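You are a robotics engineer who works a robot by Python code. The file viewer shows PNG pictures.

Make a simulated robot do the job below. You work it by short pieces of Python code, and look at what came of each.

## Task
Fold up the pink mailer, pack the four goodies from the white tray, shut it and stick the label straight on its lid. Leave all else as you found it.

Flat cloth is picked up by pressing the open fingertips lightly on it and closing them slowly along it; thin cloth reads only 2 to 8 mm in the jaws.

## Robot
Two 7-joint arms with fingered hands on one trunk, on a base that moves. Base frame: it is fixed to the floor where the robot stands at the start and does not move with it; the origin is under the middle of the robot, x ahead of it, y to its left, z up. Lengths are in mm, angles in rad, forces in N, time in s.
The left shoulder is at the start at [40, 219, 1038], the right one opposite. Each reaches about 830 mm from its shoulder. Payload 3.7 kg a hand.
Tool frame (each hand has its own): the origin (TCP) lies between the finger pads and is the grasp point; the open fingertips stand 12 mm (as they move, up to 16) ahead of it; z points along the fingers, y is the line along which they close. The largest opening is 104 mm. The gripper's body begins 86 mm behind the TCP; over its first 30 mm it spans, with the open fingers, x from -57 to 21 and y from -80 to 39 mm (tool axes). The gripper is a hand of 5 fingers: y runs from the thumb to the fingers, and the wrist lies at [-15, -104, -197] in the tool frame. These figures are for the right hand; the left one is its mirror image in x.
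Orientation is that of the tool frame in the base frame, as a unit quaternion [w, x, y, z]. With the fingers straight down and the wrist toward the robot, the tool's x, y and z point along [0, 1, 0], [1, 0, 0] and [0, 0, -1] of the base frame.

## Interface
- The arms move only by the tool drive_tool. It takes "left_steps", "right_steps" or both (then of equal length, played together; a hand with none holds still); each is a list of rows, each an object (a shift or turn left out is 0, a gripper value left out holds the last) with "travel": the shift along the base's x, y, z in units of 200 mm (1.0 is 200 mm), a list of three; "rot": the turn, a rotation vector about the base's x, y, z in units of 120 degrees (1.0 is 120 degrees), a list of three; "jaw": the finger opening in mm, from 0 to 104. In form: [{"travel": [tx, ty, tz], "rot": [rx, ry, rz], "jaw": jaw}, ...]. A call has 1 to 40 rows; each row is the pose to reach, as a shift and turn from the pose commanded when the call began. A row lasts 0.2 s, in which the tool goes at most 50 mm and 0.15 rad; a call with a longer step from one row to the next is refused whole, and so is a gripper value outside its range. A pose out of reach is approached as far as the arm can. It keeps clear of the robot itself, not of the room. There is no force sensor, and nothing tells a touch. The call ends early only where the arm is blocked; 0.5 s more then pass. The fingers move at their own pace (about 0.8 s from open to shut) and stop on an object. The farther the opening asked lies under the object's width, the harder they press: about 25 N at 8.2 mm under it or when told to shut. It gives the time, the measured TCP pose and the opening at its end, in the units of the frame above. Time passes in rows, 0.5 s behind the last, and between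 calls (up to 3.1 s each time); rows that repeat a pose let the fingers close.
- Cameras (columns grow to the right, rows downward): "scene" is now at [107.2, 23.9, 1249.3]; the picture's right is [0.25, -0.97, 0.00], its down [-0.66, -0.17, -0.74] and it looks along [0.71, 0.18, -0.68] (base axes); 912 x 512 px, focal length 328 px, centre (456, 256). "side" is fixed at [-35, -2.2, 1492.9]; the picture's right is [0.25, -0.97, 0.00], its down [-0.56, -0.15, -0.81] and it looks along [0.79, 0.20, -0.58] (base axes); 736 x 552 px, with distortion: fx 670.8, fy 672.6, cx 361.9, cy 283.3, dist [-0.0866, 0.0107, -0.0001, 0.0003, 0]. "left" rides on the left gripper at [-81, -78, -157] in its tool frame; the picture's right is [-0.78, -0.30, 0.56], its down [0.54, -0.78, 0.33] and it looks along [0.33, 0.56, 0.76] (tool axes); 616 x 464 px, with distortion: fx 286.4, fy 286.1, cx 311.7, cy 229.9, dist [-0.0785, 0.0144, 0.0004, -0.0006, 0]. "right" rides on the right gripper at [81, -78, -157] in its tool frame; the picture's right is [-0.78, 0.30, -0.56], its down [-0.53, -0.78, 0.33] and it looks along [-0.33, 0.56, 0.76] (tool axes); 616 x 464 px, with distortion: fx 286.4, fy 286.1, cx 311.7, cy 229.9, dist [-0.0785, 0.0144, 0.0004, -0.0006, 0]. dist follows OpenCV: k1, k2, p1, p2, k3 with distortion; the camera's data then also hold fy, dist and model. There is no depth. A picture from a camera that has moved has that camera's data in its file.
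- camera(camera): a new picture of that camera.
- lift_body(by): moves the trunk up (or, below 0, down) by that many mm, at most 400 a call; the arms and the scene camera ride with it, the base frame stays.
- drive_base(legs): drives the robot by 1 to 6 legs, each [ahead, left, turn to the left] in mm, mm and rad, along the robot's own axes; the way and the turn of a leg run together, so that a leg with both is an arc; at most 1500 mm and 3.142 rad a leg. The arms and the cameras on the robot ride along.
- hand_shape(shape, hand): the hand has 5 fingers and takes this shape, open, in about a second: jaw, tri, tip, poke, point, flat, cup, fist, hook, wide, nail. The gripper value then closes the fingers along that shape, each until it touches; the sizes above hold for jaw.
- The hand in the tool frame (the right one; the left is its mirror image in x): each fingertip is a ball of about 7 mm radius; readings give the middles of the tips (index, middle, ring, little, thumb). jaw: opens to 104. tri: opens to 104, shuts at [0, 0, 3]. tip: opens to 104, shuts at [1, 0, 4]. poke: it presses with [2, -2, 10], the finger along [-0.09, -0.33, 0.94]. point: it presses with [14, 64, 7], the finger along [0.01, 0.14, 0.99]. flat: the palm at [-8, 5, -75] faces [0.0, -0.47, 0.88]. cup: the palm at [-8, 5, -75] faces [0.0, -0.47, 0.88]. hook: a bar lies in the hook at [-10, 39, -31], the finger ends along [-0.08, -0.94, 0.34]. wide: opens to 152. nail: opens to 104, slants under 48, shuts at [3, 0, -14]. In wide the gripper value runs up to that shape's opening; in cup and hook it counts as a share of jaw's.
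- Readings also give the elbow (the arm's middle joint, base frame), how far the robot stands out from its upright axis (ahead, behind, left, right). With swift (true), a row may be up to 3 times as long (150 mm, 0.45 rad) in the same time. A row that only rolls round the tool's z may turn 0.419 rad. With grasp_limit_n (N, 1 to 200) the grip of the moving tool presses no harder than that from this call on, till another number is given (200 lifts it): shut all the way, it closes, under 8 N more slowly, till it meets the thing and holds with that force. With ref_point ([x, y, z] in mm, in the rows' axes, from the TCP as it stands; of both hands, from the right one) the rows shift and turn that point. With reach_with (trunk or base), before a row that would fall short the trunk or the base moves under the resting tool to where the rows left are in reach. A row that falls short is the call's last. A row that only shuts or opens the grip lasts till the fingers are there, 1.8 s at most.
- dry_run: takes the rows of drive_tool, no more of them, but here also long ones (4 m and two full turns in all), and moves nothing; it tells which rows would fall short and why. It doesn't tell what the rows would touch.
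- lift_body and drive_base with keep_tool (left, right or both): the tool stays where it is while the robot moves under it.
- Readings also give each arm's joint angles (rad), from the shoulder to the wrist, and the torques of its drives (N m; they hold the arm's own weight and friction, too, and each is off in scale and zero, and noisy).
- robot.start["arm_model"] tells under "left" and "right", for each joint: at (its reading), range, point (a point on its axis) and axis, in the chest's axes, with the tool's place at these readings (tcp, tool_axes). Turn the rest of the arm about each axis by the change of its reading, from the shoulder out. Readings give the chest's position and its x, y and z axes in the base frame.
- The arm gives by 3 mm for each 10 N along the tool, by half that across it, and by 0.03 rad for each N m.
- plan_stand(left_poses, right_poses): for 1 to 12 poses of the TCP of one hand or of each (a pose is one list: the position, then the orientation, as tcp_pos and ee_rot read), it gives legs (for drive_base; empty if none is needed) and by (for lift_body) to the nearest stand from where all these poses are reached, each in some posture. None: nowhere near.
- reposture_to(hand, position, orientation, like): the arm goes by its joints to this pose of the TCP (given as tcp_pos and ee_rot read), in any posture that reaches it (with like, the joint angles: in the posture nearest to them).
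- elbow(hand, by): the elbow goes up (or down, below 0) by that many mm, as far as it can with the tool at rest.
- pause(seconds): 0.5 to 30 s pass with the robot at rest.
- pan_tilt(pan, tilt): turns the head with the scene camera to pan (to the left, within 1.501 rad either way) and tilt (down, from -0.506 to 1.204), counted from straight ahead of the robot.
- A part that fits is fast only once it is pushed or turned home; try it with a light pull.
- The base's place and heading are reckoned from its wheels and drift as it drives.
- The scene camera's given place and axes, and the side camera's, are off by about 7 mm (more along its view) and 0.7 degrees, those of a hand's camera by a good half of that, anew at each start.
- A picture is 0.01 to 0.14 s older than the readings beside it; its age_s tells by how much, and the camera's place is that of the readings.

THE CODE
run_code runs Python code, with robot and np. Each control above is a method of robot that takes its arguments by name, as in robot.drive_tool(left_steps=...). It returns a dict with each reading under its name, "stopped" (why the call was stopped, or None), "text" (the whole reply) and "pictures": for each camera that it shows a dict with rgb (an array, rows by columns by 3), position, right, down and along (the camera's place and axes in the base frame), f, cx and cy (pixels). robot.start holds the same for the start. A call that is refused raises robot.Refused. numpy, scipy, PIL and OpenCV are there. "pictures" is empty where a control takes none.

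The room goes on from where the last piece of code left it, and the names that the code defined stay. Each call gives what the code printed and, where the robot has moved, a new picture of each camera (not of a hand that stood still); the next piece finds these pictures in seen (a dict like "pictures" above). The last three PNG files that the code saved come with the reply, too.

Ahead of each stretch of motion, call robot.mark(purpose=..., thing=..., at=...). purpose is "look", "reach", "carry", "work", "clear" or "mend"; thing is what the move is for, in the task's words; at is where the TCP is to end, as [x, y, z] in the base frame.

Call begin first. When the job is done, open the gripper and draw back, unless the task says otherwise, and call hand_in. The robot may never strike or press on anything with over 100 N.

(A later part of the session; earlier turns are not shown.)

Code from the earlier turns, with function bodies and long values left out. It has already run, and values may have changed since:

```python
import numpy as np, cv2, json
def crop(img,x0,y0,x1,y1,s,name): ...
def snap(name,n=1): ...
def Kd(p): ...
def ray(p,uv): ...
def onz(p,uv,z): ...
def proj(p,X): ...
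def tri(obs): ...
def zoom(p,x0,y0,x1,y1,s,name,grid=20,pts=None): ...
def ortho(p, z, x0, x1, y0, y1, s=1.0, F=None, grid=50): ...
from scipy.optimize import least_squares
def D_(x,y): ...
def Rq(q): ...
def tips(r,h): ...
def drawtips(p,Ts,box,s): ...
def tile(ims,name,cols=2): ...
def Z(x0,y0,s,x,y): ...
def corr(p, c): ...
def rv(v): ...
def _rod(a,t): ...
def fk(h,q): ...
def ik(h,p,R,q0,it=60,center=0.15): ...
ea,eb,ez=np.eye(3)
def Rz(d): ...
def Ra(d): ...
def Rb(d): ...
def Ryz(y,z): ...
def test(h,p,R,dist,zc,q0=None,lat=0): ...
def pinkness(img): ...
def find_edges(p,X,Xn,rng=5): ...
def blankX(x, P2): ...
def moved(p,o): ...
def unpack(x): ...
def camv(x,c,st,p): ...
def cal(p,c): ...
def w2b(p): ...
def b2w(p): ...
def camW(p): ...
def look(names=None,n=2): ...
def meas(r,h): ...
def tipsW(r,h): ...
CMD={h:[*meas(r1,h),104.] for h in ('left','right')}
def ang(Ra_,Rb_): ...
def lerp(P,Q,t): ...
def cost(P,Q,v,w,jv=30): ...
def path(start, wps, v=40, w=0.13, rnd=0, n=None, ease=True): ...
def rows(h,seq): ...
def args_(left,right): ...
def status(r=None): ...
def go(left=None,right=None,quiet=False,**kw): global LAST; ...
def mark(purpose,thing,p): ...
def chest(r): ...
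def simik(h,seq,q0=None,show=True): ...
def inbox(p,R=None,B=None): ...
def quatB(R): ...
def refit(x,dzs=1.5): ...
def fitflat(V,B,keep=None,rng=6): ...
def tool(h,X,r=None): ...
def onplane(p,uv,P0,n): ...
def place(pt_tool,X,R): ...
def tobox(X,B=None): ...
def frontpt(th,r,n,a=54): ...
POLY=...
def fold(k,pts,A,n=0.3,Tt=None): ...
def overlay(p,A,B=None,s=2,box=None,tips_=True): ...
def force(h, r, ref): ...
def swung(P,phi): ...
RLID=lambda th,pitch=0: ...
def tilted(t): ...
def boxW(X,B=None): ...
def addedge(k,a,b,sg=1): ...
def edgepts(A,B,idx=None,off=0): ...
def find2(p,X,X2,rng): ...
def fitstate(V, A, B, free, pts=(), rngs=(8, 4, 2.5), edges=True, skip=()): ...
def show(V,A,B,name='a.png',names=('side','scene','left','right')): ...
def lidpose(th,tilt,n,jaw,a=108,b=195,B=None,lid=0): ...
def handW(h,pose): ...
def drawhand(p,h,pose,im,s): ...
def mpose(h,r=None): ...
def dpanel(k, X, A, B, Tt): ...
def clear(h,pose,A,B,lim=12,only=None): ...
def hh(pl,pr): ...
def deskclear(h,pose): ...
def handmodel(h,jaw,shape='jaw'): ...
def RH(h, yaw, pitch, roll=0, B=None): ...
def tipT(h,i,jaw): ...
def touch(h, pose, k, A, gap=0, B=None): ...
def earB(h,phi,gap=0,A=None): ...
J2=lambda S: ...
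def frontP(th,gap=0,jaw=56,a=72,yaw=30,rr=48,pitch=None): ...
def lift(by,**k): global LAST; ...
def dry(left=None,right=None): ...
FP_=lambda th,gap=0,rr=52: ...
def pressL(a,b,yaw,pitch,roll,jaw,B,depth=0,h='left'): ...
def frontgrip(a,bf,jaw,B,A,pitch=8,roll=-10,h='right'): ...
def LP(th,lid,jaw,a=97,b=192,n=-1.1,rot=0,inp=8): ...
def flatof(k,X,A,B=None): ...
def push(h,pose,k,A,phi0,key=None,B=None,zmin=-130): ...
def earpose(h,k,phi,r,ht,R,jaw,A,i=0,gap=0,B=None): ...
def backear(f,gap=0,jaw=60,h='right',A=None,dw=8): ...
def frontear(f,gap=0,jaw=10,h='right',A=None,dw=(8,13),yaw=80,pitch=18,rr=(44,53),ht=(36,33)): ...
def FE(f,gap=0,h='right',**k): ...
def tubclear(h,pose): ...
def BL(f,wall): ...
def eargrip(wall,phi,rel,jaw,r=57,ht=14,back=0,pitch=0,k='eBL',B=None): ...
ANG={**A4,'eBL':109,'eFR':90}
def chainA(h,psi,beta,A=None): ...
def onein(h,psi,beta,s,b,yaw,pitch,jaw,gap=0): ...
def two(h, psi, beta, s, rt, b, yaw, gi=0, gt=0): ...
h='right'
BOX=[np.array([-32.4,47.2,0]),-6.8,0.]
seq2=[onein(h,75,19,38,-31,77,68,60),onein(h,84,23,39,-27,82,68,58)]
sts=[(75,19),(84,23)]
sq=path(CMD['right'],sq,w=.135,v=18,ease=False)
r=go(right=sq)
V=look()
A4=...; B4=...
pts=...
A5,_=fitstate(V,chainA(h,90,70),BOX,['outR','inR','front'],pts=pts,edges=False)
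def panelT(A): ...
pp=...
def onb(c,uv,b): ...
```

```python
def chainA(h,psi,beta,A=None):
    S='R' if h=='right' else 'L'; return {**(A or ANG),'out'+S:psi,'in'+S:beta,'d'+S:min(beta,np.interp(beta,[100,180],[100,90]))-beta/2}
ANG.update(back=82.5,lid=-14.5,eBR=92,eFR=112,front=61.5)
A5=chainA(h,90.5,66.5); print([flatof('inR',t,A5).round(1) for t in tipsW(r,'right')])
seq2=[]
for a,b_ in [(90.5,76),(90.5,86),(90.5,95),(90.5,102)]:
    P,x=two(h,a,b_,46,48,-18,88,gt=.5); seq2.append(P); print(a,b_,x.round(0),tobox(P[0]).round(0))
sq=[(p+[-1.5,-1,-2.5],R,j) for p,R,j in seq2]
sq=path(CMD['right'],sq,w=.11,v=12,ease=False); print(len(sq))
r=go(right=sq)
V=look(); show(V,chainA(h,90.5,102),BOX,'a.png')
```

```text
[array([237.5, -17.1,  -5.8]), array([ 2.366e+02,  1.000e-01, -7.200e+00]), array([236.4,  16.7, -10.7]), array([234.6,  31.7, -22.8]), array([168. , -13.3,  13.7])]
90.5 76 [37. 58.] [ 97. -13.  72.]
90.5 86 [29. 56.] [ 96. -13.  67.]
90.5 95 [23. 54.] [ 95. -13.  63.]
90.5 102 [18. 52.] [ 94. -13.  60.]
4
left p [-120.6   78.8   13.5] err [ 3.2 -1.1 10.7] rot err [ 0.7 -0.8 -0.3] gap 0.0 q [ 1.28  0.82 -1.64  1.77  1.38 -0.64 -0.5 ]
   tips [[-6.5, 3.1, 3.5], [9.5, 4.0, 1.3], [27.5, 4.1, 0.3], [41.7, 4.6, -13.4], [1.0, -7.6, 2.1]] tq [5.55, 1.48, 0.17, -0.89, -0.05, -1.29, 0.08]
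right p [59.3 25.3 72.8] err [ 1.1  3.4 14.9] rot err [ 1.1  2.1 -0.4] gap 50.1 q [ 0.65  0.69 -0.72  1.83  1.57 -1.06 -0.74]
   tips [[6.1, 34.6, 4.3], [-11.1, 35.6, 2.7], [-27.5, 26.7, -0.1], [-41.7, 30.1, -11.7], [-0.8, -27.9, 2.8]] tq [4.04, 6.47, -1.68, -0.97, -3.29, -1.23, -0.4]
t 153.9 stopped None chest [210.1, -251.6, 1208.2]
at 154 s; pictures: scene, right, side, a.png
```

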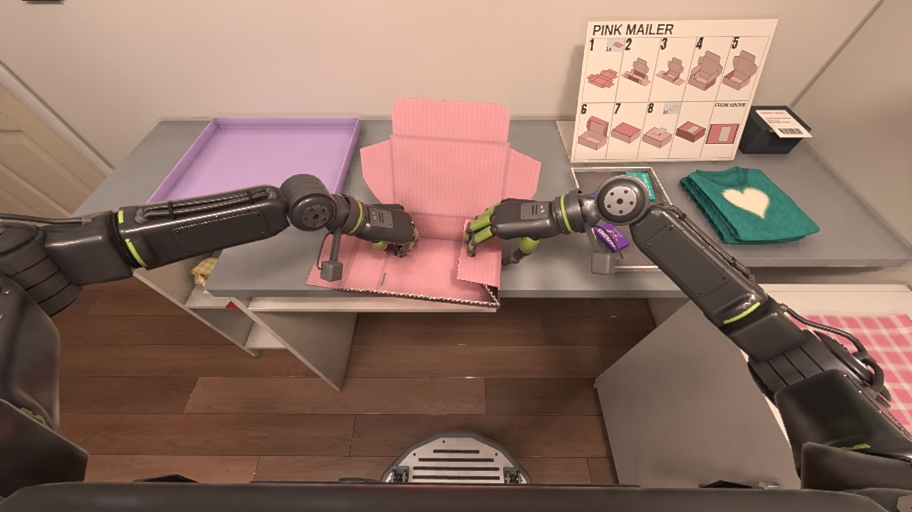

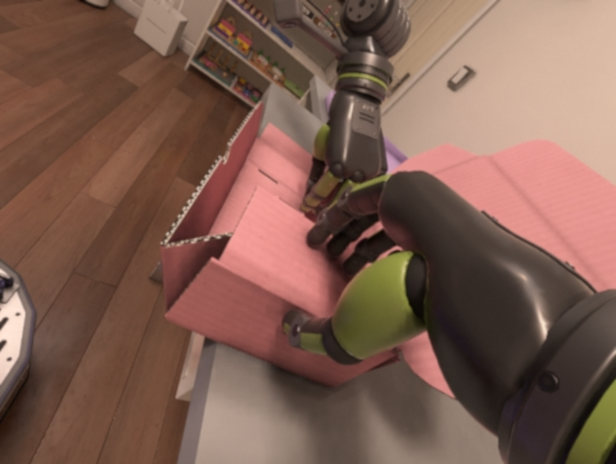

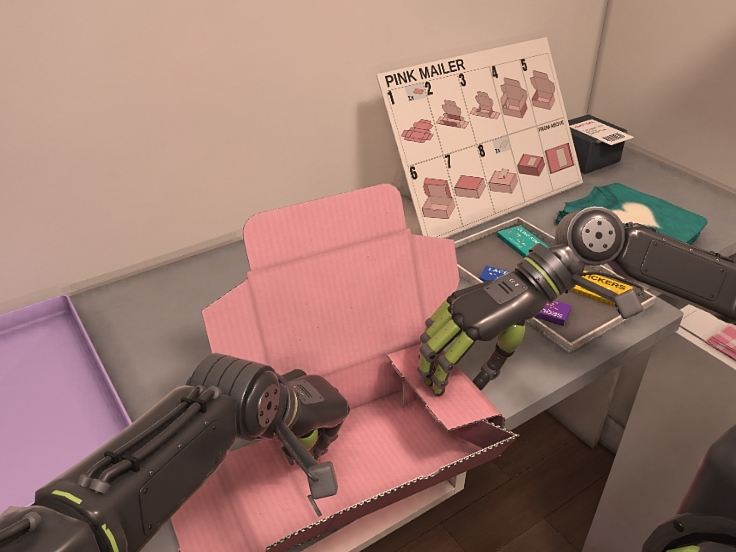

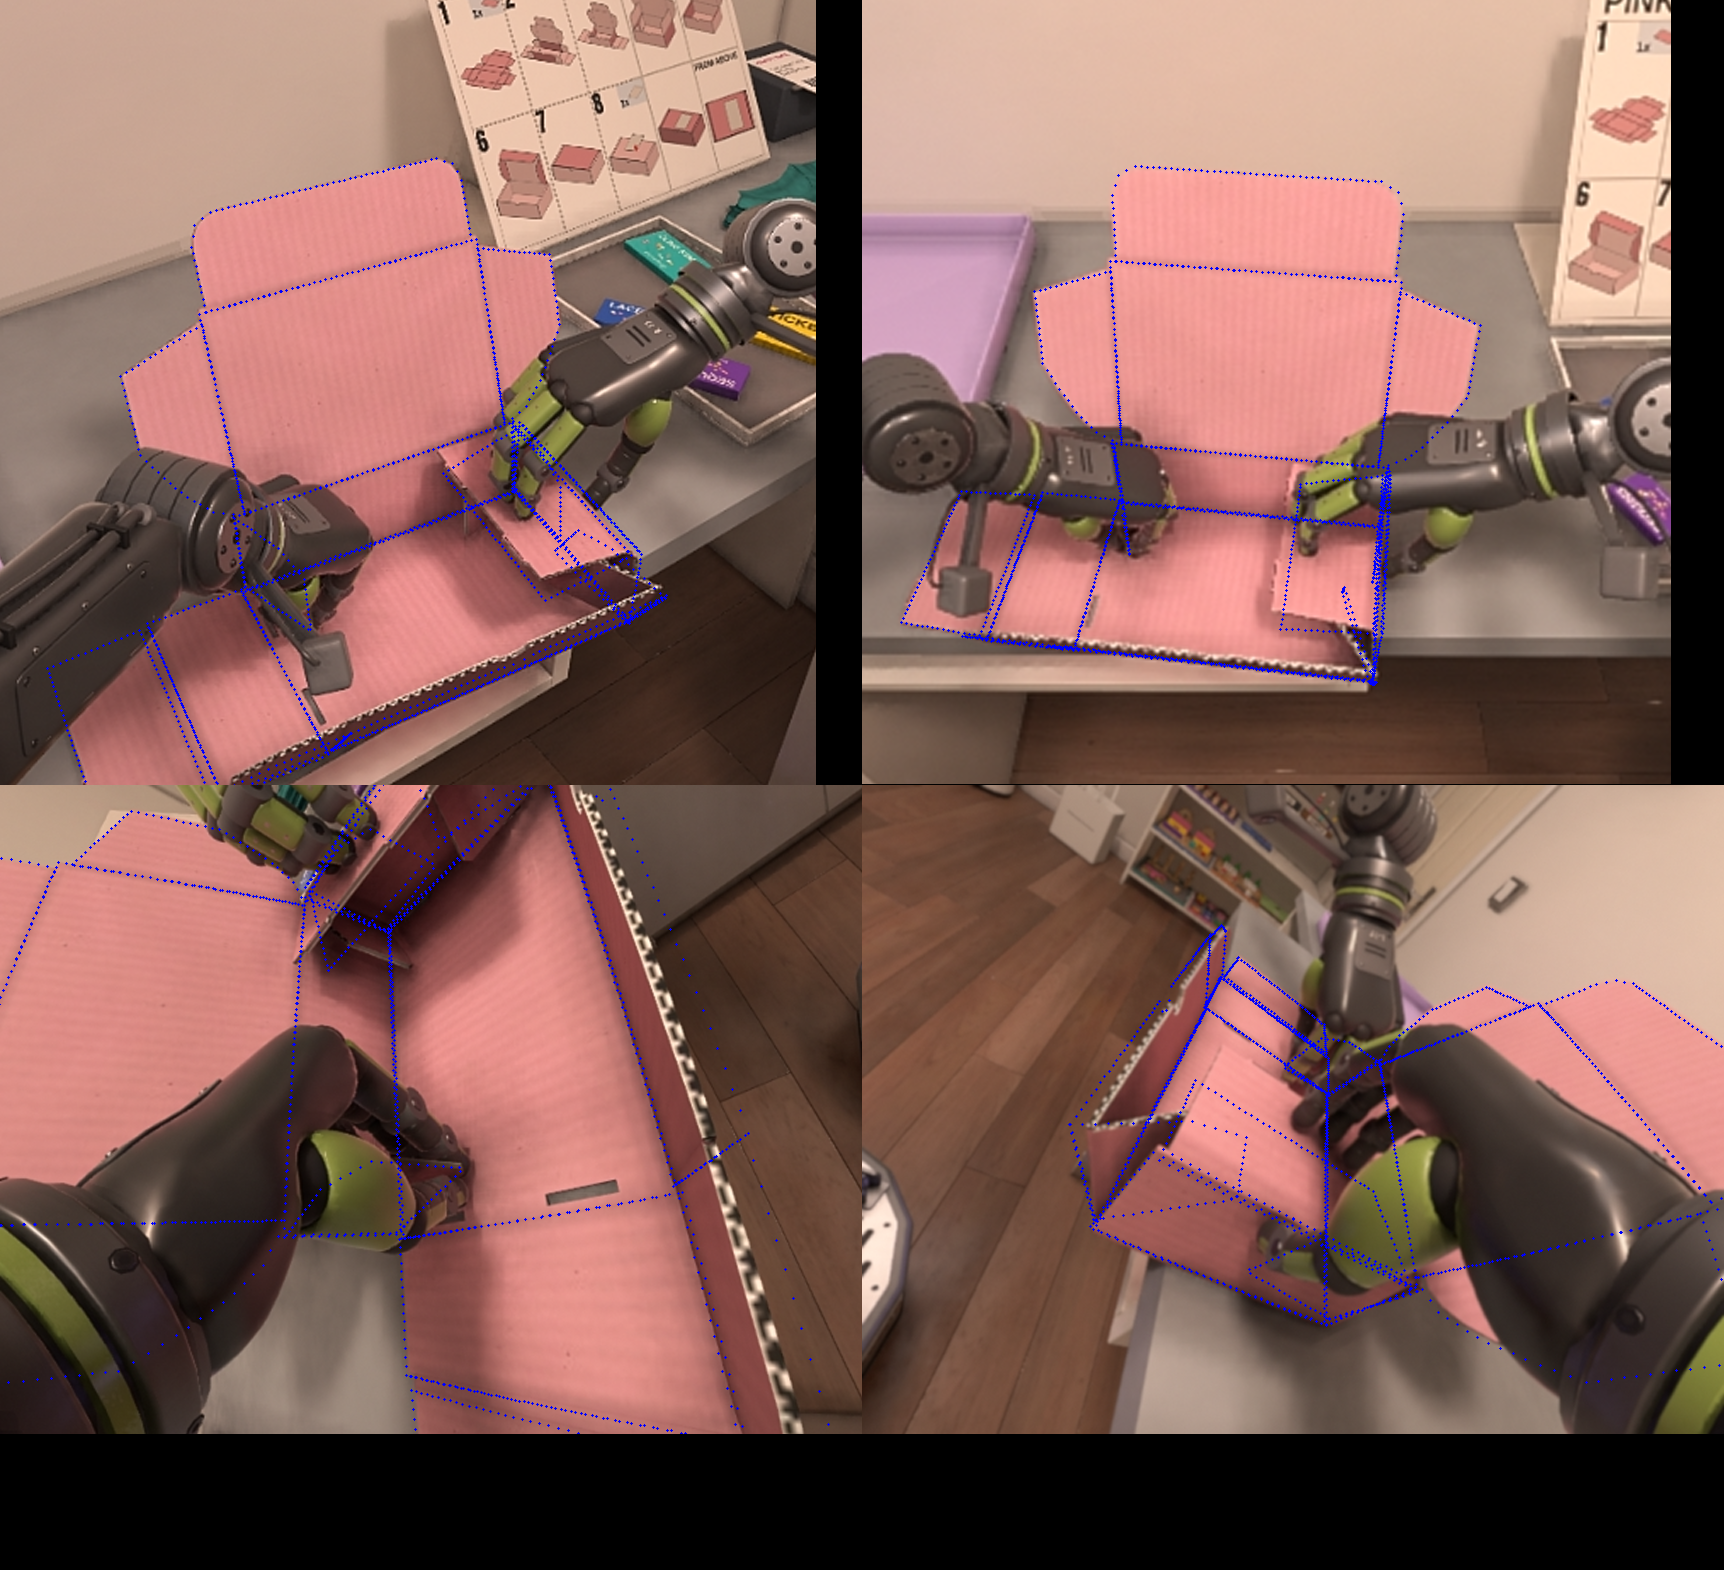

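```python
zoom(V['left'],170,0,390,170,5,'a.png'); zoom(V['side'],370,330,540,470,6,'b.png'); zoom(V['right'],140,160,340,360,5,'c.png')
def triB(v,B=None):
    o=[V[c]['position'] for c,_ in v]; d=[ray(V[c],uv).ravel() for c,uv in v]; M=sum(np.eye(3)-np.outer(x,x)/(x@x) for x in d); X=np.linalg.solve(M,sum((np.eye(3)-np.outer(x,x)/(x@x))@p for x,p in zip(d,o)))
    return tobox(X,B).round(1),np.round([np.linalg.norm(proj(V[c],X)[0]-uv) for c,uv in v],1)
print([tobox(t).round(1) for t in tipsW(r,'right')])
```

```text
[array([ 59.4, -15.6,  80.4]), array([59.7,  1.6, 82.4]), array([69.7, 17.6, 82.3]), array([71. , 31.6, 94.5]), array([118.9, -11. ,  60.7])]
at 154 s; pictures: a.png, b.png, c.png
```

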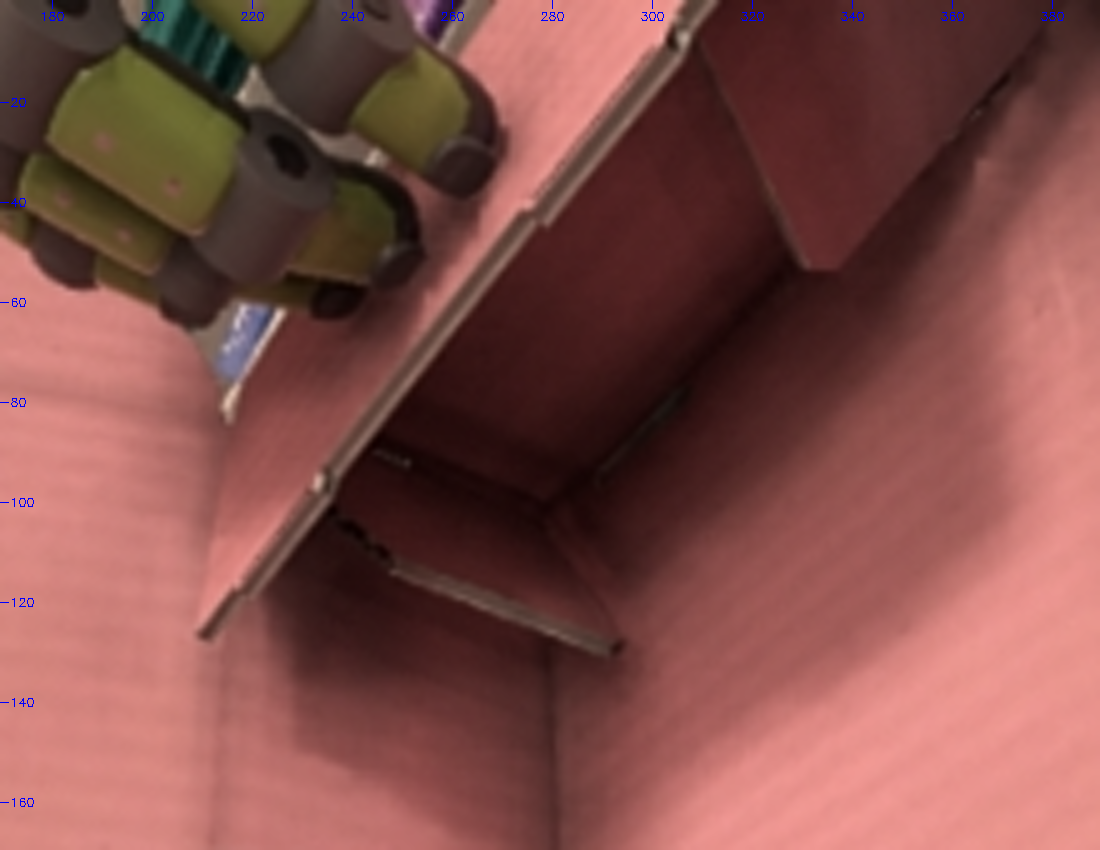

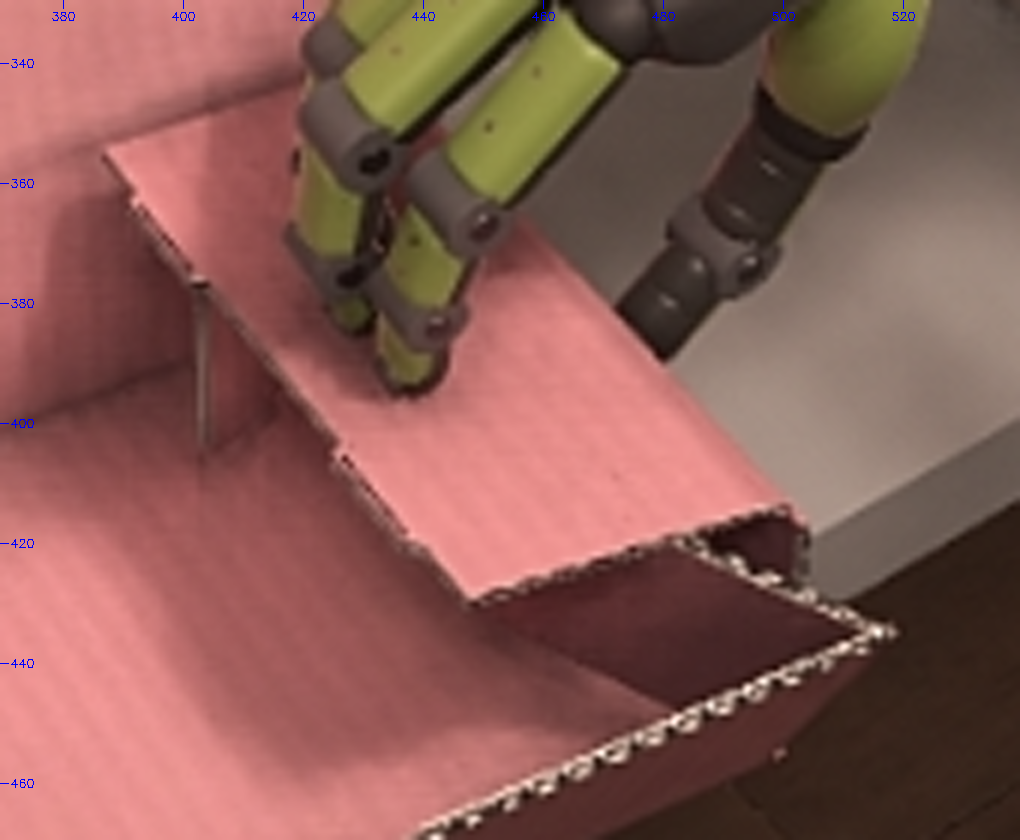

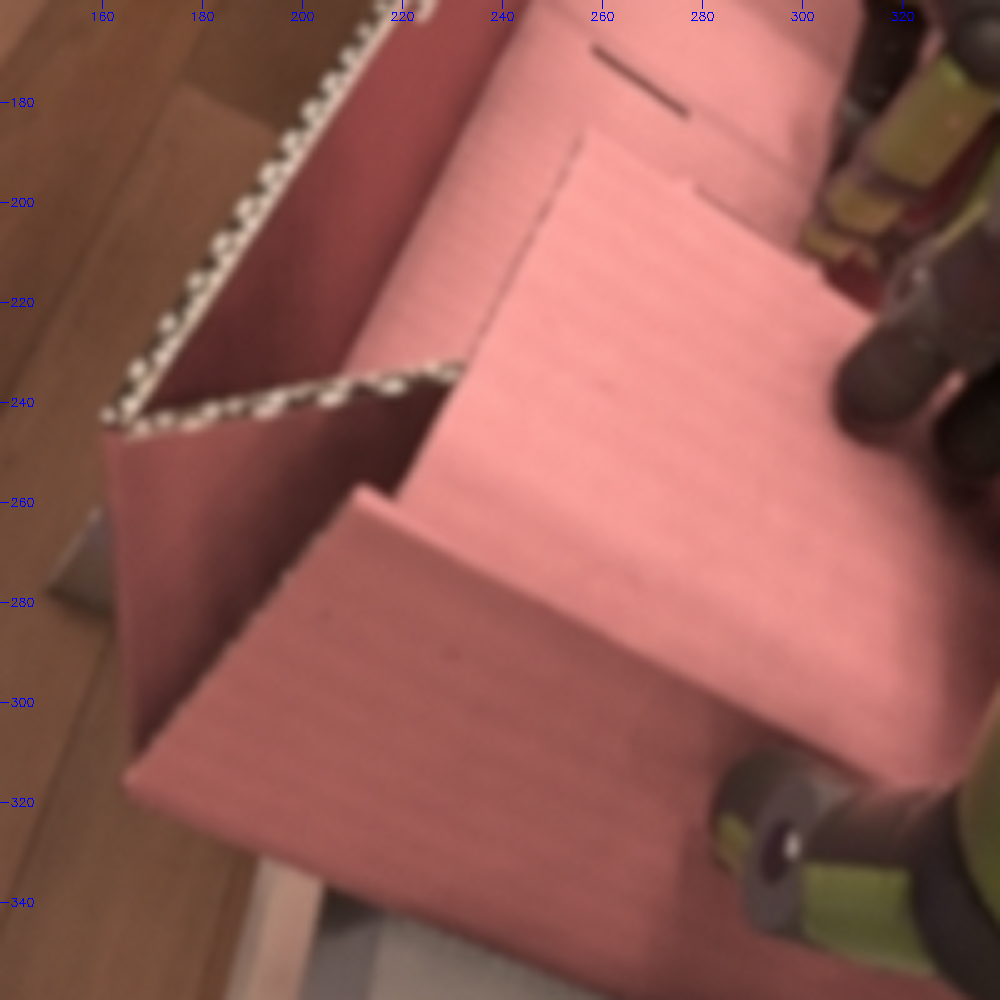

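```python
pts=[('right','inR',(256.5,-68),(256.5,186)),('right','outR',(184.5,-75.5),(211.5,257)),('side','inR',(256.5,68),(387,355)),('side','inR',(256.5,-68),(448,430)),('left','inR',(256.5,68),(210,126)),('side','outR',(184.5,-75.5),(503.5,419)),
 ('right','eFR',(112.5,-140.5),(163,245)),('side','eFR',(112.5,-140.5),(516,435)),('left','eFR',(182,-78.5),(332,53)),('left','eBR',(182,78.5),(293,130)),('side','eBR',(182,78.5),(403.5,406)),('left','eBR',(182,124),(248,113))]
A5,_=fitstate(V,{**chainA(h,93,82),'eBR':140,'eFR':125,'front':72},BOX,['outR','inR','dR','front','eFR','eBR'],pts=pts,edges=False); show(V,A5,BOX,'a.png')
print(triB([('right',(211.5,257)),('side',(503.5,419))]),triB([('right',(219.5,260)),('side',(501,414.5))]),triB([('right',(256.5,186)),('side',(448,430))]),triB([('right',(163,245)),('side',(516,435))]))
for k,pl_ in (('eFR',[(112.5,-140.5),(158,-137),(182,-124)]),('eBR',[(112.5,139),(158,137),(182,124)])): print(k,fold(k,pl_,A5,n=-1.1).round(1).tolist(),[flatof('inR',boxW(x)[0] if boxW(x).ndim>1 else boxW(x),A5).round(1).tolist() for x in fold(k,pl_,A5,n=-1.1)])
print([flatof('inR',t,A5).round(1) for t in tipsW(r,'right')],flatof('outR',tipsW(r,'right')[4],A5).round(1))
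```

```text
fit {'outR': 94.8, 'inR': 76.2, 'dR': 74.6, 'front': 68.2, 'eFR': 129.6, 'eBR': 151.6} {} pts [-0.8  0.8 -1.1 -0.7 -0.2  0.3 -0.3  0.2 -1.8  0.8  0.2 -1.8 -0.9  1.7
  2.  -0.3 -0.7  2.1 -0.7 -0.3  0.7 -1.1 -2.8 -0.9]
(array([108.7, -75.7,  67.2]), array([1.7, 0.9])) (array([109.1, -70.8,  69.1]), array([0.5, 0.3])) (array([ 38.9, -68.5,  76.9]), array([0.3, 0.3])) (array([111.1, -98.9,  60.9]), array([1.2, 0.5]))
eFR [[113.4, -99.0, 61.4], [84.2, -64.9, 71.3], [68.9, -42.8, 66.0]] [[181.0, -98.5, 2.2], [211.2, -64.6, -2.9], [225.4, -42.6, 4.6]]
eBR [[113.3, 82.5, 64.1], [73.0, 60.7, 65.0], [51.8, 47.6, 53.5]] [[181.5, 82.1, -0.4], [221.2, 60.4, 5.1], [240.3, 47.4, 19.7]]
[array([237. , -15.5,  -8. ]), array([237. ,   1.6, -10.1]), array([227.2,  17.5, -11.5]), array([227.8,  31.4, -23.8]), array([175.4, -10.9,   2. ])] [175.6 -10.9  -9.2]
at 154 s; pictures: a.png
```

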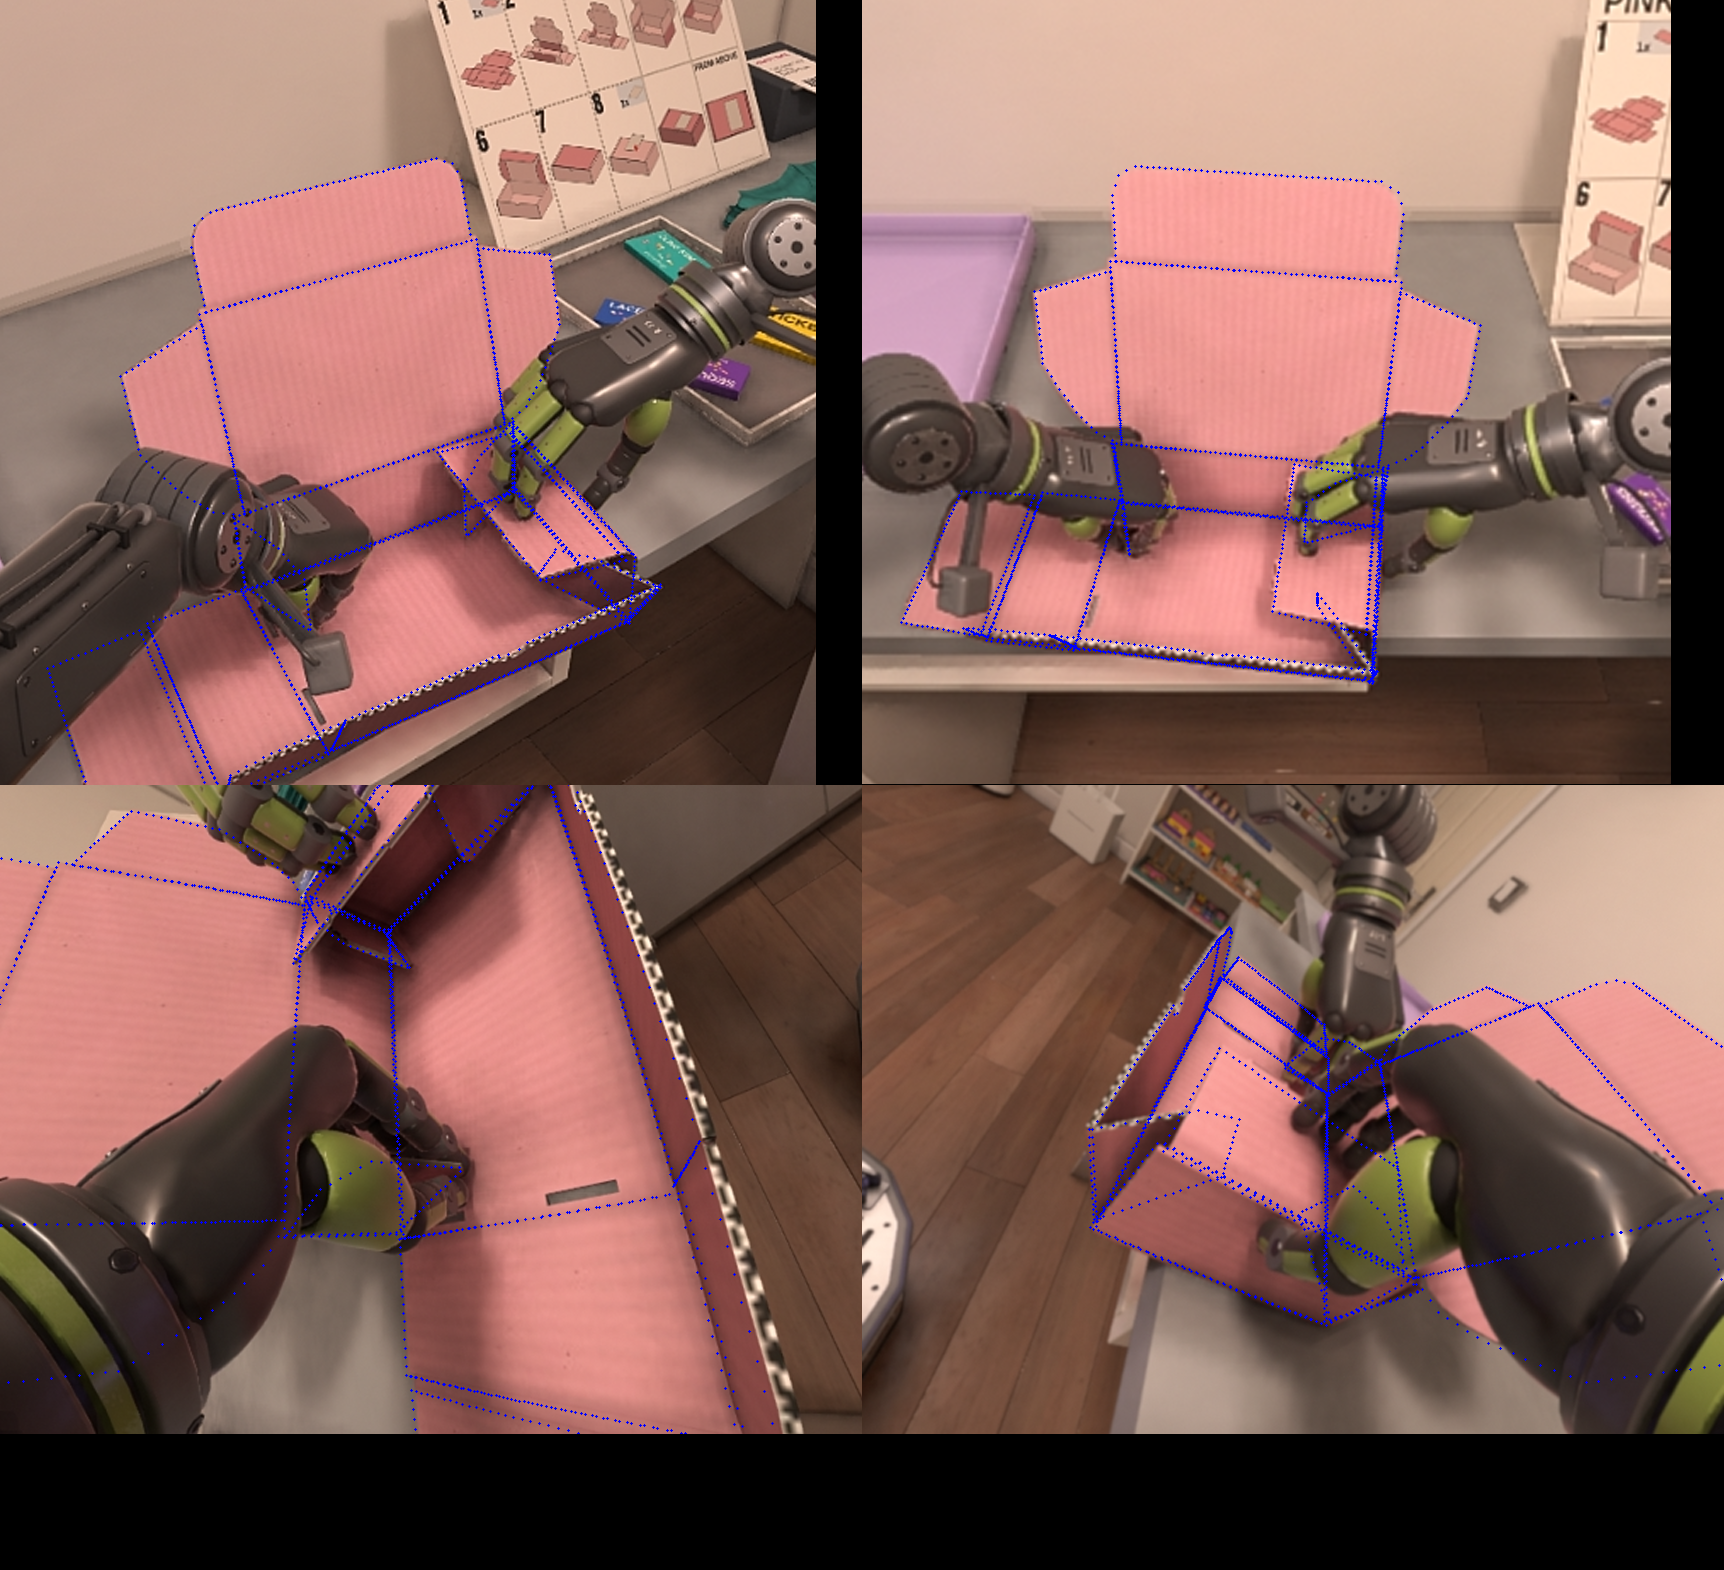

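```python
def panelT(A):
    s=1.005; hz=-.7
    def H(axis,pt,deg,hz=-.7):
        R=rv(np.array(axis,float)*np.radians(deg)); pt=np.array([pt[0]*s,pt[1]*s,hz]); M=np.eye(4); M[:3,:3]=R; M[:3,3]=pt-R@pt; return M
    g=lambda k:A.get(k,0.)
    Tt={'base':np.eye(4)}
    Tt['front']=H(-ea,(0,-74),g('front')); Tt['back']=H(ea,(0,74),g('back'))
    Tt['lid']=Tt['back']@H(ea,(0,140.5),g('lid')); Tt['tuck']=Tt['lid']@H(ea,(0,284),g('tuck'))
    for S,sg in (('R',1),('L',-1)):
        ax=-eb*sg
        Tt['eF'+S]=Tt['front']@H(ax,(112.5*sg,0),g('eF'+S)); Tt['eB'+S]=Tt['back']@H(ax,(112.5*sg,0),g('eB'+S))
        Tt['dust'+S]=Tt['lid']@H(ax,(104.5*sg,0),g('dust'+S))
        b1=g('in'+S)/2+g('d'+S)
        Tt['out'+S]=H(ax,(115*sg,0),g('out'+S),-1.1); Tt['sp'+S]=Tt['out'+S]@H(ax,(183.2*sg,0),b1,-1.1); Tt['in'+S]=Tt['sp'+S]@H(ax,(189.7*sg,0),g('in'+S)-b1,-1.1)
    return Tt
for S,sg in (('R',1),('L',-1)):
    POLY['out'+S]=[(115*sg,-75.5),(183.2*sg,-75.5),(183.2*sg,75.5),(115*sg,75.5)]; POLY['sp'+S]=[(183.2*sg,-72),(189.7*sg,-72),(189.7*sg,72),(183.2*sg,72)]; POLY['in'+S]=[(189.7*sg,-72),(256.5*sg,-68),(256.5*sg,68),(189.7*sg,72)]
A5=chainA(h,94.8,77.5); print([flatof('inR',t,A5).round(1) for t in tipsW(r,'right')],flatof('outR',tipsW(r,'right')[4],A5).round(1))
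P,x=two(h,89.5,82,45,53,-17,88,gt=.5); print(x,tobox(P[0]),tobox(mpose('right')[0]))
P=(P[0]+[-1,-1.5,-4.5],P[1],P[2]+3)
mark('mend','right side wall of the pink mailer',P[0])
r=go(right=path(CMD['right'],[P],n=3))
V=look(); show(V,{**chainA(h,90,82),'eBR':110,'eFR':122,'front':69},BOX,'a.png'); print([tobox(t).round(1) for t in tipsW(r,'right')])
```

```text
[array([234.7, -15.5,  -7.4]), array([234.7,   1.6,  -9.5]), array([224.8,  17.5, -10.7]), array([225.1,  31.4, -23. ]), array([173.4, -10.9,   4.1])] [176.  -10.9  -9.6]
[28.45659491 53.75798918] [ 96.8005467  -12.19467766  70.86419457] [ 93.60112889 -10.85554549  72.8       ]
left p [-120.6   78.9   13.5] err [ 3.2 -1.  10.7] rot err [ 0.6 -0.8 -0.3] gap 0.0 q [ 1.28  0.82 -1.64  1.77  1.38 -0.64 -0.5 ]
   tips [[-6.5, 3.1, 3.5], [9.5, 4.0, 1.3], [27.2, 4.8, -0.8], [41.7, 4.6, -13.4], [1.0, -7.6, 2.1]] tq [5.82, 1.54, -0.06, -2.14, -0.5, -0.99, -0.01]
right p [62.5 22.9 70.1] err [1.3 0.8 3.7] rot err [ 0.   0.3 -0.2] gap 55.6 q [ 0.53  0.7  -0.63  1.8   1.73 -1.   -0.94]
   tips [[6.3, 34.7, 4.1], [-11.0, 36.1, 4.1], [-27.8, 36.6, 0.2], [-41.0, 38.5, -11.3], [-0.5, -36.5, 3.7]] tq [11.57, 5.09, 2.29, 2.91, 0.27, 0.68, -0.01]
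t 155.0 stopped None chest [211.8, -251.4, 1207.8]
[array([ 64.5, -17.9,  83.2]), array([64. , -0.6, 83.9]), array([66.1, 16.1, 87.5]), array([70.4, 29.2, 98.5]), array([127.4, -13.6,  49.3])]
at 156 s; pictures: scene, right, side, a.png
```

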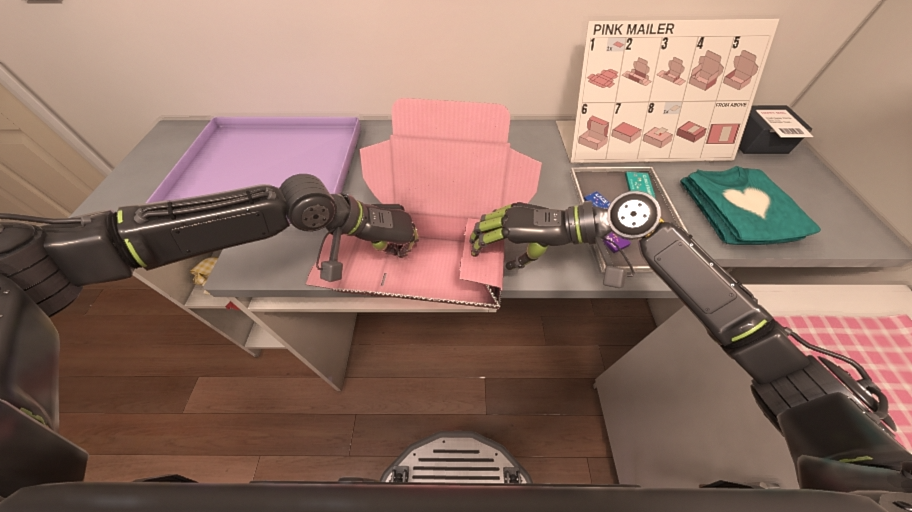

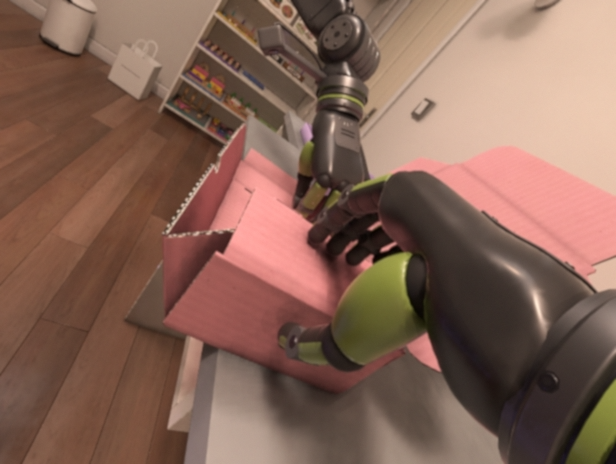

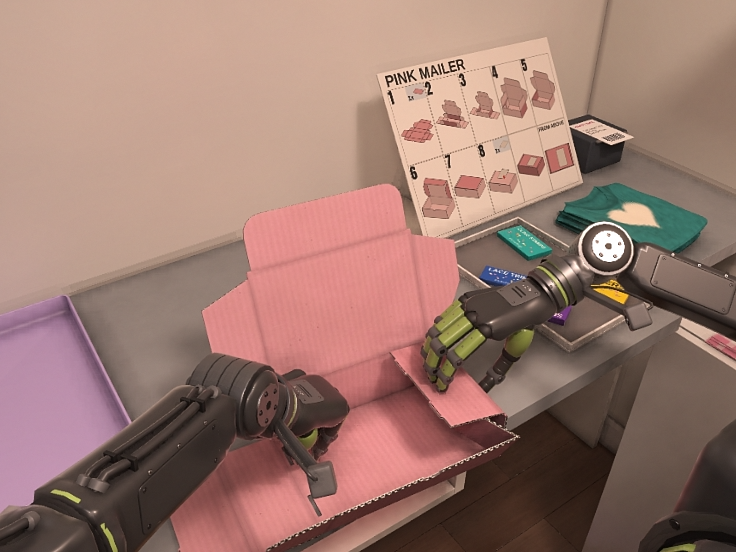

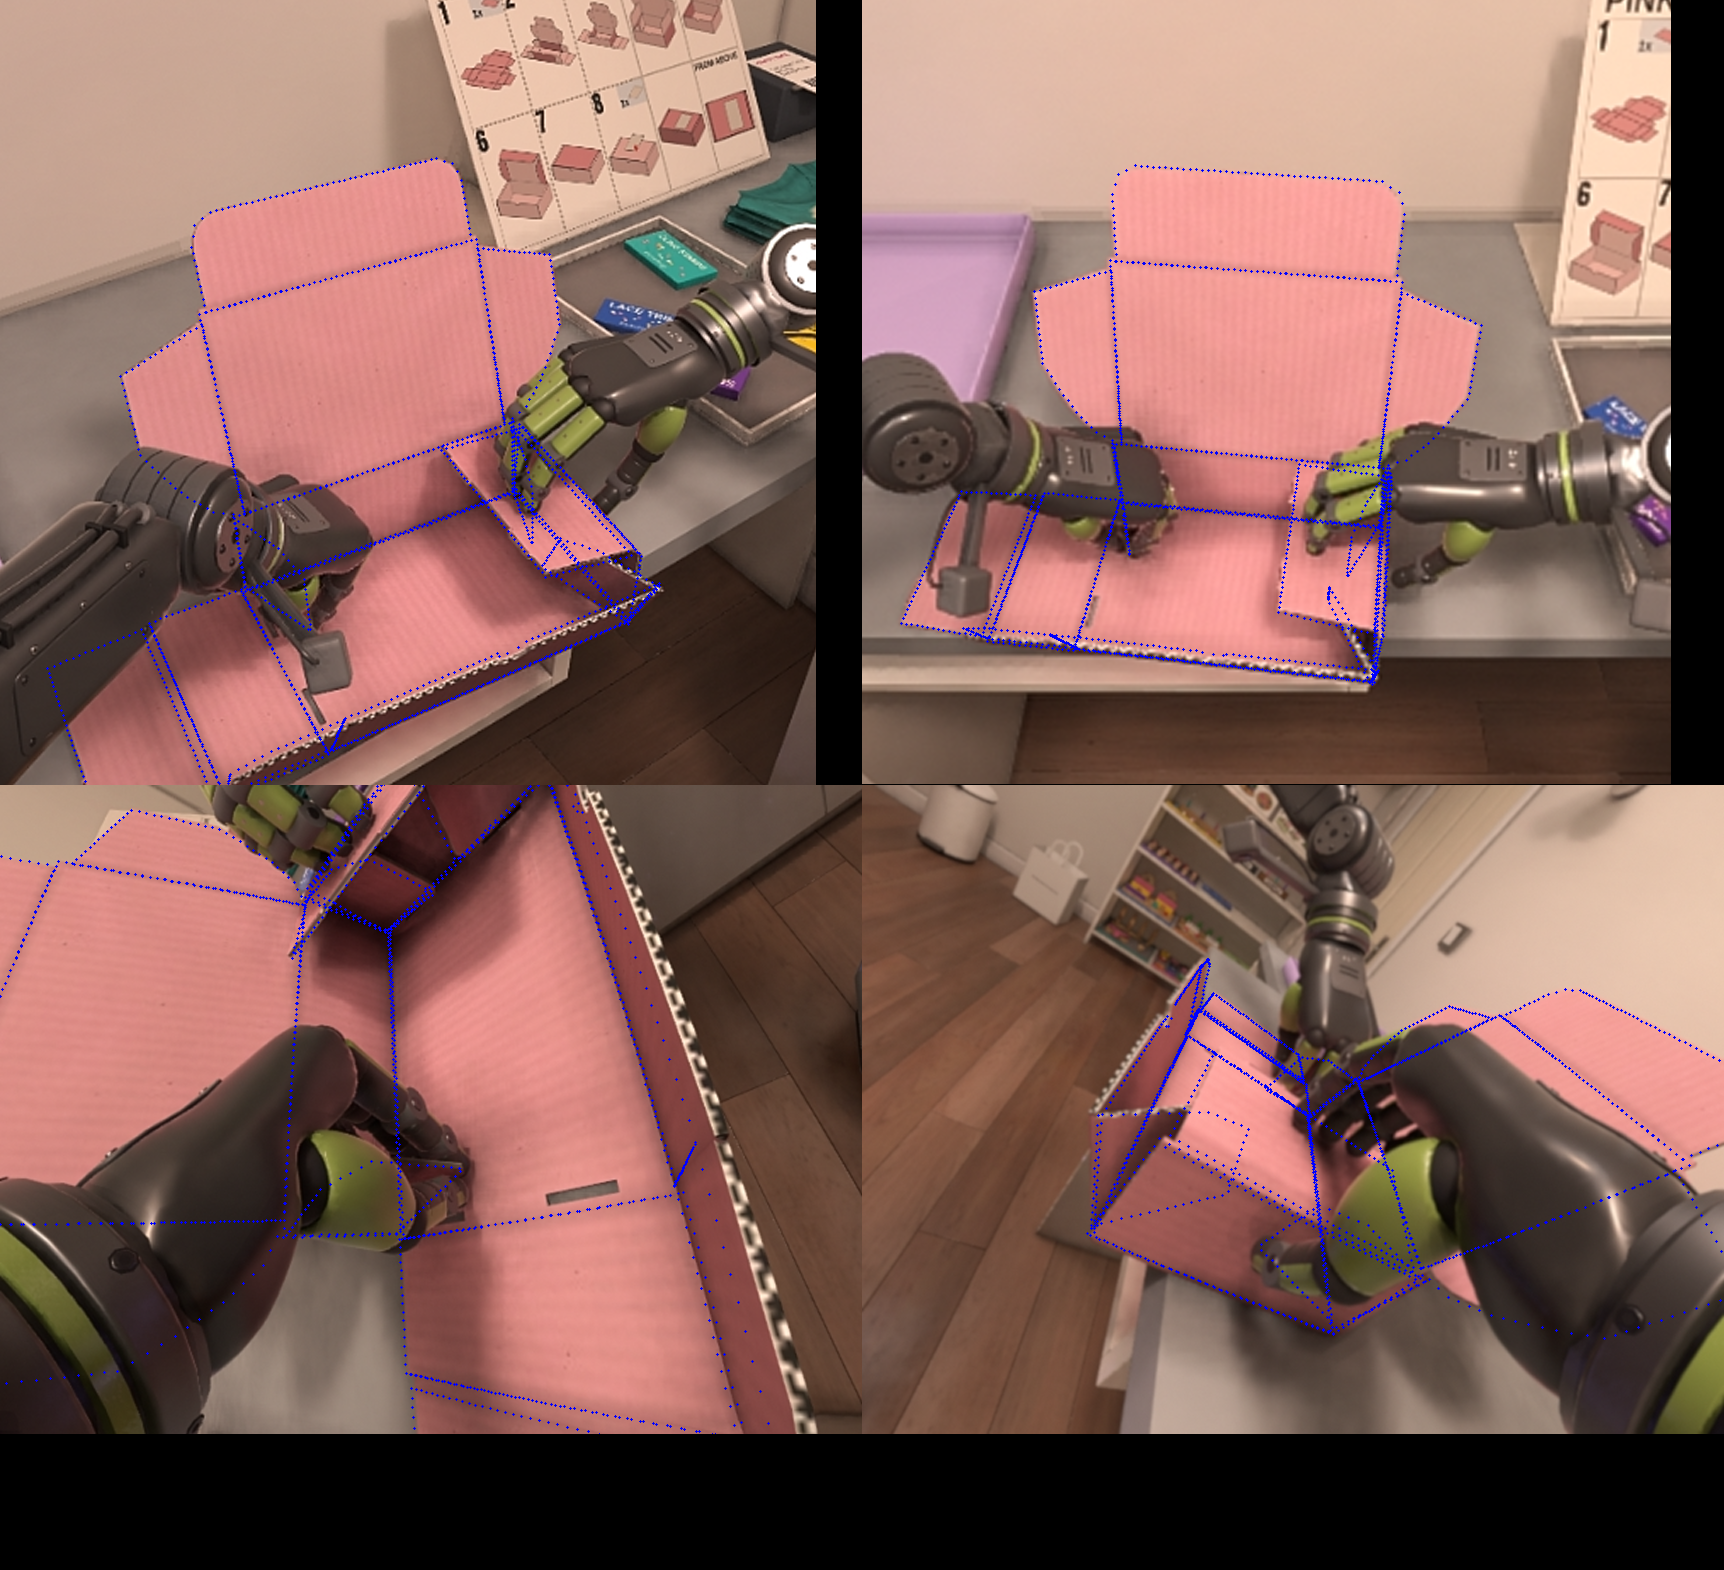

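```python
ANG.update(front=67,eFR=121,eBR=110); ANG=chainA(h,90,81.5)
def astride(wall,gap,depth=0,yaw=30,ai=-32,bi=-16,zt=40,roll=6,hd='left'):
    # index tip on the floor panel, thumb outside the front wall
    A={**ANG,'front':wall}; Xi=np.array([ai,bi,7.6-depth]); ht=zt/np.sin(np.radians(wall)); Xt=fold('front',(0,-74-ht),A,n=-9.7-gap)[0]-[0,0,depth]
    def mk(x):
        R=RH(hd,yaw,x[0],roll); return (place(tipT(hd,0,x[1]),boxW(Xi),R),R,x[1])
    def res(x):
        P=mk(x); return (tobox(P[0]+P[1]@tipT(hd,4,x[1]))-Xt)[[1,2]]
    x=least_squares(res,[-20,70]).x; return mk(x),x
for yaw in (10,20,30):
  for wall,gap,zt in ((67,9,42),(67,0,42),(91,0,42)):
    P,x=astride(wall,gap,yaw=yaw,zt=zt,bi=-20); print(yaw,wall,x.round(0),tobox(P[0]).round(0),tobox(P[0]+P[1]@tipT('left',4,P[2])).round(0),clear('left',P,{**ANG,'front':wall},BOX,lim=14),round(hh(P,mpose('right'))))
print(tobox(np.array([-60.,0,0])))
```

```text
10 67 [-15.  81.] [-45. -63.  25.] [ -54. -109.   34.] {'base': (0.2, (-6, 47, 4)), 'front': (-8.3, (0, -48, -28)), 'eBL': (12.7, (43, 49, -15))} 62
10 67 [-19.  74.] [-44. -59.  26.] [ -52. -101.   38.] {'base': (-0.2, (-6, 45, 4)), 'front': (-9.8, (0, -48, -17)), 'eBL': (11.0, (43, 47, -14))} 58
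10 91 [-27.  59.] [-43. -49.  28.] [-49. -83.  42.] {'base': (-0.1, (-6, 37, 4)), 'front': (-2.1, (0, -47, -22)), 'eBL': (9.9, (43, 39, -12))} 54
20 67 [-15.  86.] [-53. -63.  25.] [ -71. -109.   34.] {'base': (-0.1, (-6, 51, 4)), 'front': (-9.0, (0, -48, -28)), 'eBL': (10.9, (43, 53, -16))} 66
20 67 [-18.  79.] [-52. -58.  26.] [ -68. -101.   38.] {'base': (-0.1, (-6, 47, 4)), 'front': (-9.1, (0, -48, -17)), 'eBL': (10.7, (43, 49, -15))} 61
20 91 [-25.  63.] [-48. -49.  28.] [-61. -83.  42.] {'base': (-0.2, (-6, 39, 4)), 'front': (-2.6, (0, -48, -22)), 'eBL': (10.2, (45, 28, -37))} 52
30 67 [-13.  95.] [-63. -62.  25.] [ -90. -109.   34.] {'base': (0.0, (-6, 55, 4)), 'front': (-10.0, (0, -49, -22)), 'eBL': (12.4, (44, 47, -30))} 72
30 67 [-17.  87.] [-60. -58.  26.] [ -85. -101.   38.] {'base': (-0.0, (-6, 51, 4)), 'front': (-9.9, (0, -49, -12)), 'eBL': (12.2, (45, 38, -37))} 66
30 91 [-23.  69.] [-55. -49.  28.] [-75. -83.  42.] {'base': (0.3, (-6, 41, 4)), 'front': (-3.7, (0, -48, -22)), 'eBL': (12.6, (45, 27, -43))} 53
[-21.81718072 -50.13592151   0.        ]
at 156 s; pictures: none, as the robot has not moved
```

```python
def astride(bt,zt=46,depth=0,yaw=15,ai=-28,bi=-20,roll=6,hd='left'):
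    Xi=np.array([ai,bi,7.6-depth]); Xt=np.array([0,bt,zt-depth])
    def mk(x):
        R=RH(hd,yaw,x[0],roll); return (place(tipT(hd,0,x[1]),boxW(Xi),R),R,x[1])
    def res(x):
        P=mk(x); return (tobox(P[0]+P[1]@tipT(hd,4,x[1]))-Xt)[[1,2]]
    x=least_squares(res,[-20,70]).x; return mk(x),x
for bt in (-122,-110,-100,-92,-86,-84):
    P,x=astride(bt); print(bt,x.round(0),push('left',P,'front',ANG,60 if bt<-105 else 70 if bt<-95 else 84),clear('left',P,ANG,BOX,lim=14),round(hh(P,mpose('right'))))
G=astride(-122)[0]; c=CMD['left']; ml=mpose('left')
w0=(ml[0]+[0,0,2],c[1],20); w1=(inbox((-88,0,42)),lerp(c,G,.2)[1],40); w2=(inbox((-60,-62,66)),lerp(c,G,.8)[1],88); w3=(G[0]+[0,0,22],G[1],G[2])
seq=[lerp(c,w0,.9)]+path(w0,[w1,w2,w3,(*G,20)],rnd=2,w=.13,v=35)
Ar={**ANG,'eBL':88}
for s in seq: print(tobox(s[0]).round(0),round(s[2]),clear('left',s,Ar,BOX,lim=12),round(hh(s,mpose('right'))))
o=simik('left',seq+[astride(-85)[0]])
```

```text
-122 [-19. 100.] (np.float64(70.0), 0.0, (0, -49, -22), array([ -55., -149.,   -9.])) {'base': (0.1, (-6, 57, 4)), 'front': (-2.1, (0, -49, -22))} 61
-110 [-21.  88.] (np.float64(78.0), 0.7, (0, -49, -22), array([ -53., -147.,  -11.])) {'base': (0.1, (-6, 51, 4)), 'front': (-8.5, (0, -49, -17)), 'eBL': (13.9, (43, 53, -16))} 56
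-100 [-23.  79.] (np.float64(84.0), 0.8, (0, -48, -22), array([ -51., -146.,  -12.])) {'base': (-0.2, (-6, 47, 4)), 'front': (-9.0, (0, -47, -7)), 'eBL': (13.5, (43, 49, -15))} 52
-92 [-26.  71.] (np.float64(89.0), 1.0, (0, -48, -22), array([ -49., -146.,  -12.])) {'base': (-0.1, (-6, 43, 4)), 'front': (-6.7, (0, -43, 3)), 'eBL': (13.3, (43, 45, -13))} 50
-86 [-28.  66.] (np.float64(92.0), 0.3, (0, -48, -22), array([ -48., -146.,  -11.])) {'base': (0.5, (-6, 39, 4)), 'front': (-0.4, (0, -39, 3)), 'eBL': (13.3, (45, 26, -42))} 48
-84 [-28.  64.] (np.float64(93.0), 0.2, (0, -48, -22), array([ -48., -147.,  -11.])) {'base': (0.1, (-6, 39, 4)), 'front': (0.9, (0, -39, 3)), 'eBL': (12.9, (45, 26, -42))} 48
[-92.  21.  14.] 18 {'base': (1.3, (-6, 15, 4)), 'back': (7.7, (43, 17, -12)), 'lid': (11.5, (45, 25, -37)), 'eBL': (-8.9, (0, -27, -13)), 'outL': (6.8, (0, -15, 3))} 100
[-90.  15.  23.] 26 {'base': (9.7, (-6, 19, 4)), 'eBL': (-5.2, (0, -26, -7))} 96
[-88.   4.  35.] 36 {'eBL': (8.3, (0, -25, 3))} 88
[-84.  -8.  43.] 46 {} 81
[-79. -19.  49.] 55 {} 75
[-74. -31.  54.] 64 {} 71
[-69. -42.  58.] 73 {} 68
[-63. -53.  61.] 81 {'front': (2.3, (0, -47, 3))} 66
[-58. -62.  62.] 89 {'front': (2.8, (0, -51, 3))} 65
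[-51. -67.  56.] 96 {'front': (9.3, (0, -53, -2))} 63
[-47. -69.  39.] 100 {'base': (9.1, (-6, 57, 4)), 'front': (2.9, (0, -50, -17))} 62
[-47. -69.  30.] 100 {'base': (0.1, (-6, 57, 4)), 'front': (-2.1, (0, -49, -22))} 61
left max err 0.0 0.000 min margin 0.43 at row 8 [ 1.28  0.67 -1.47  2.08  0.99 -1.42  0.82] end [ 1.33  0.49 -1.57  1.8   1.16 -1.48  0.9 ]
at 156 s; pictures: none, as the robot has not moved
```

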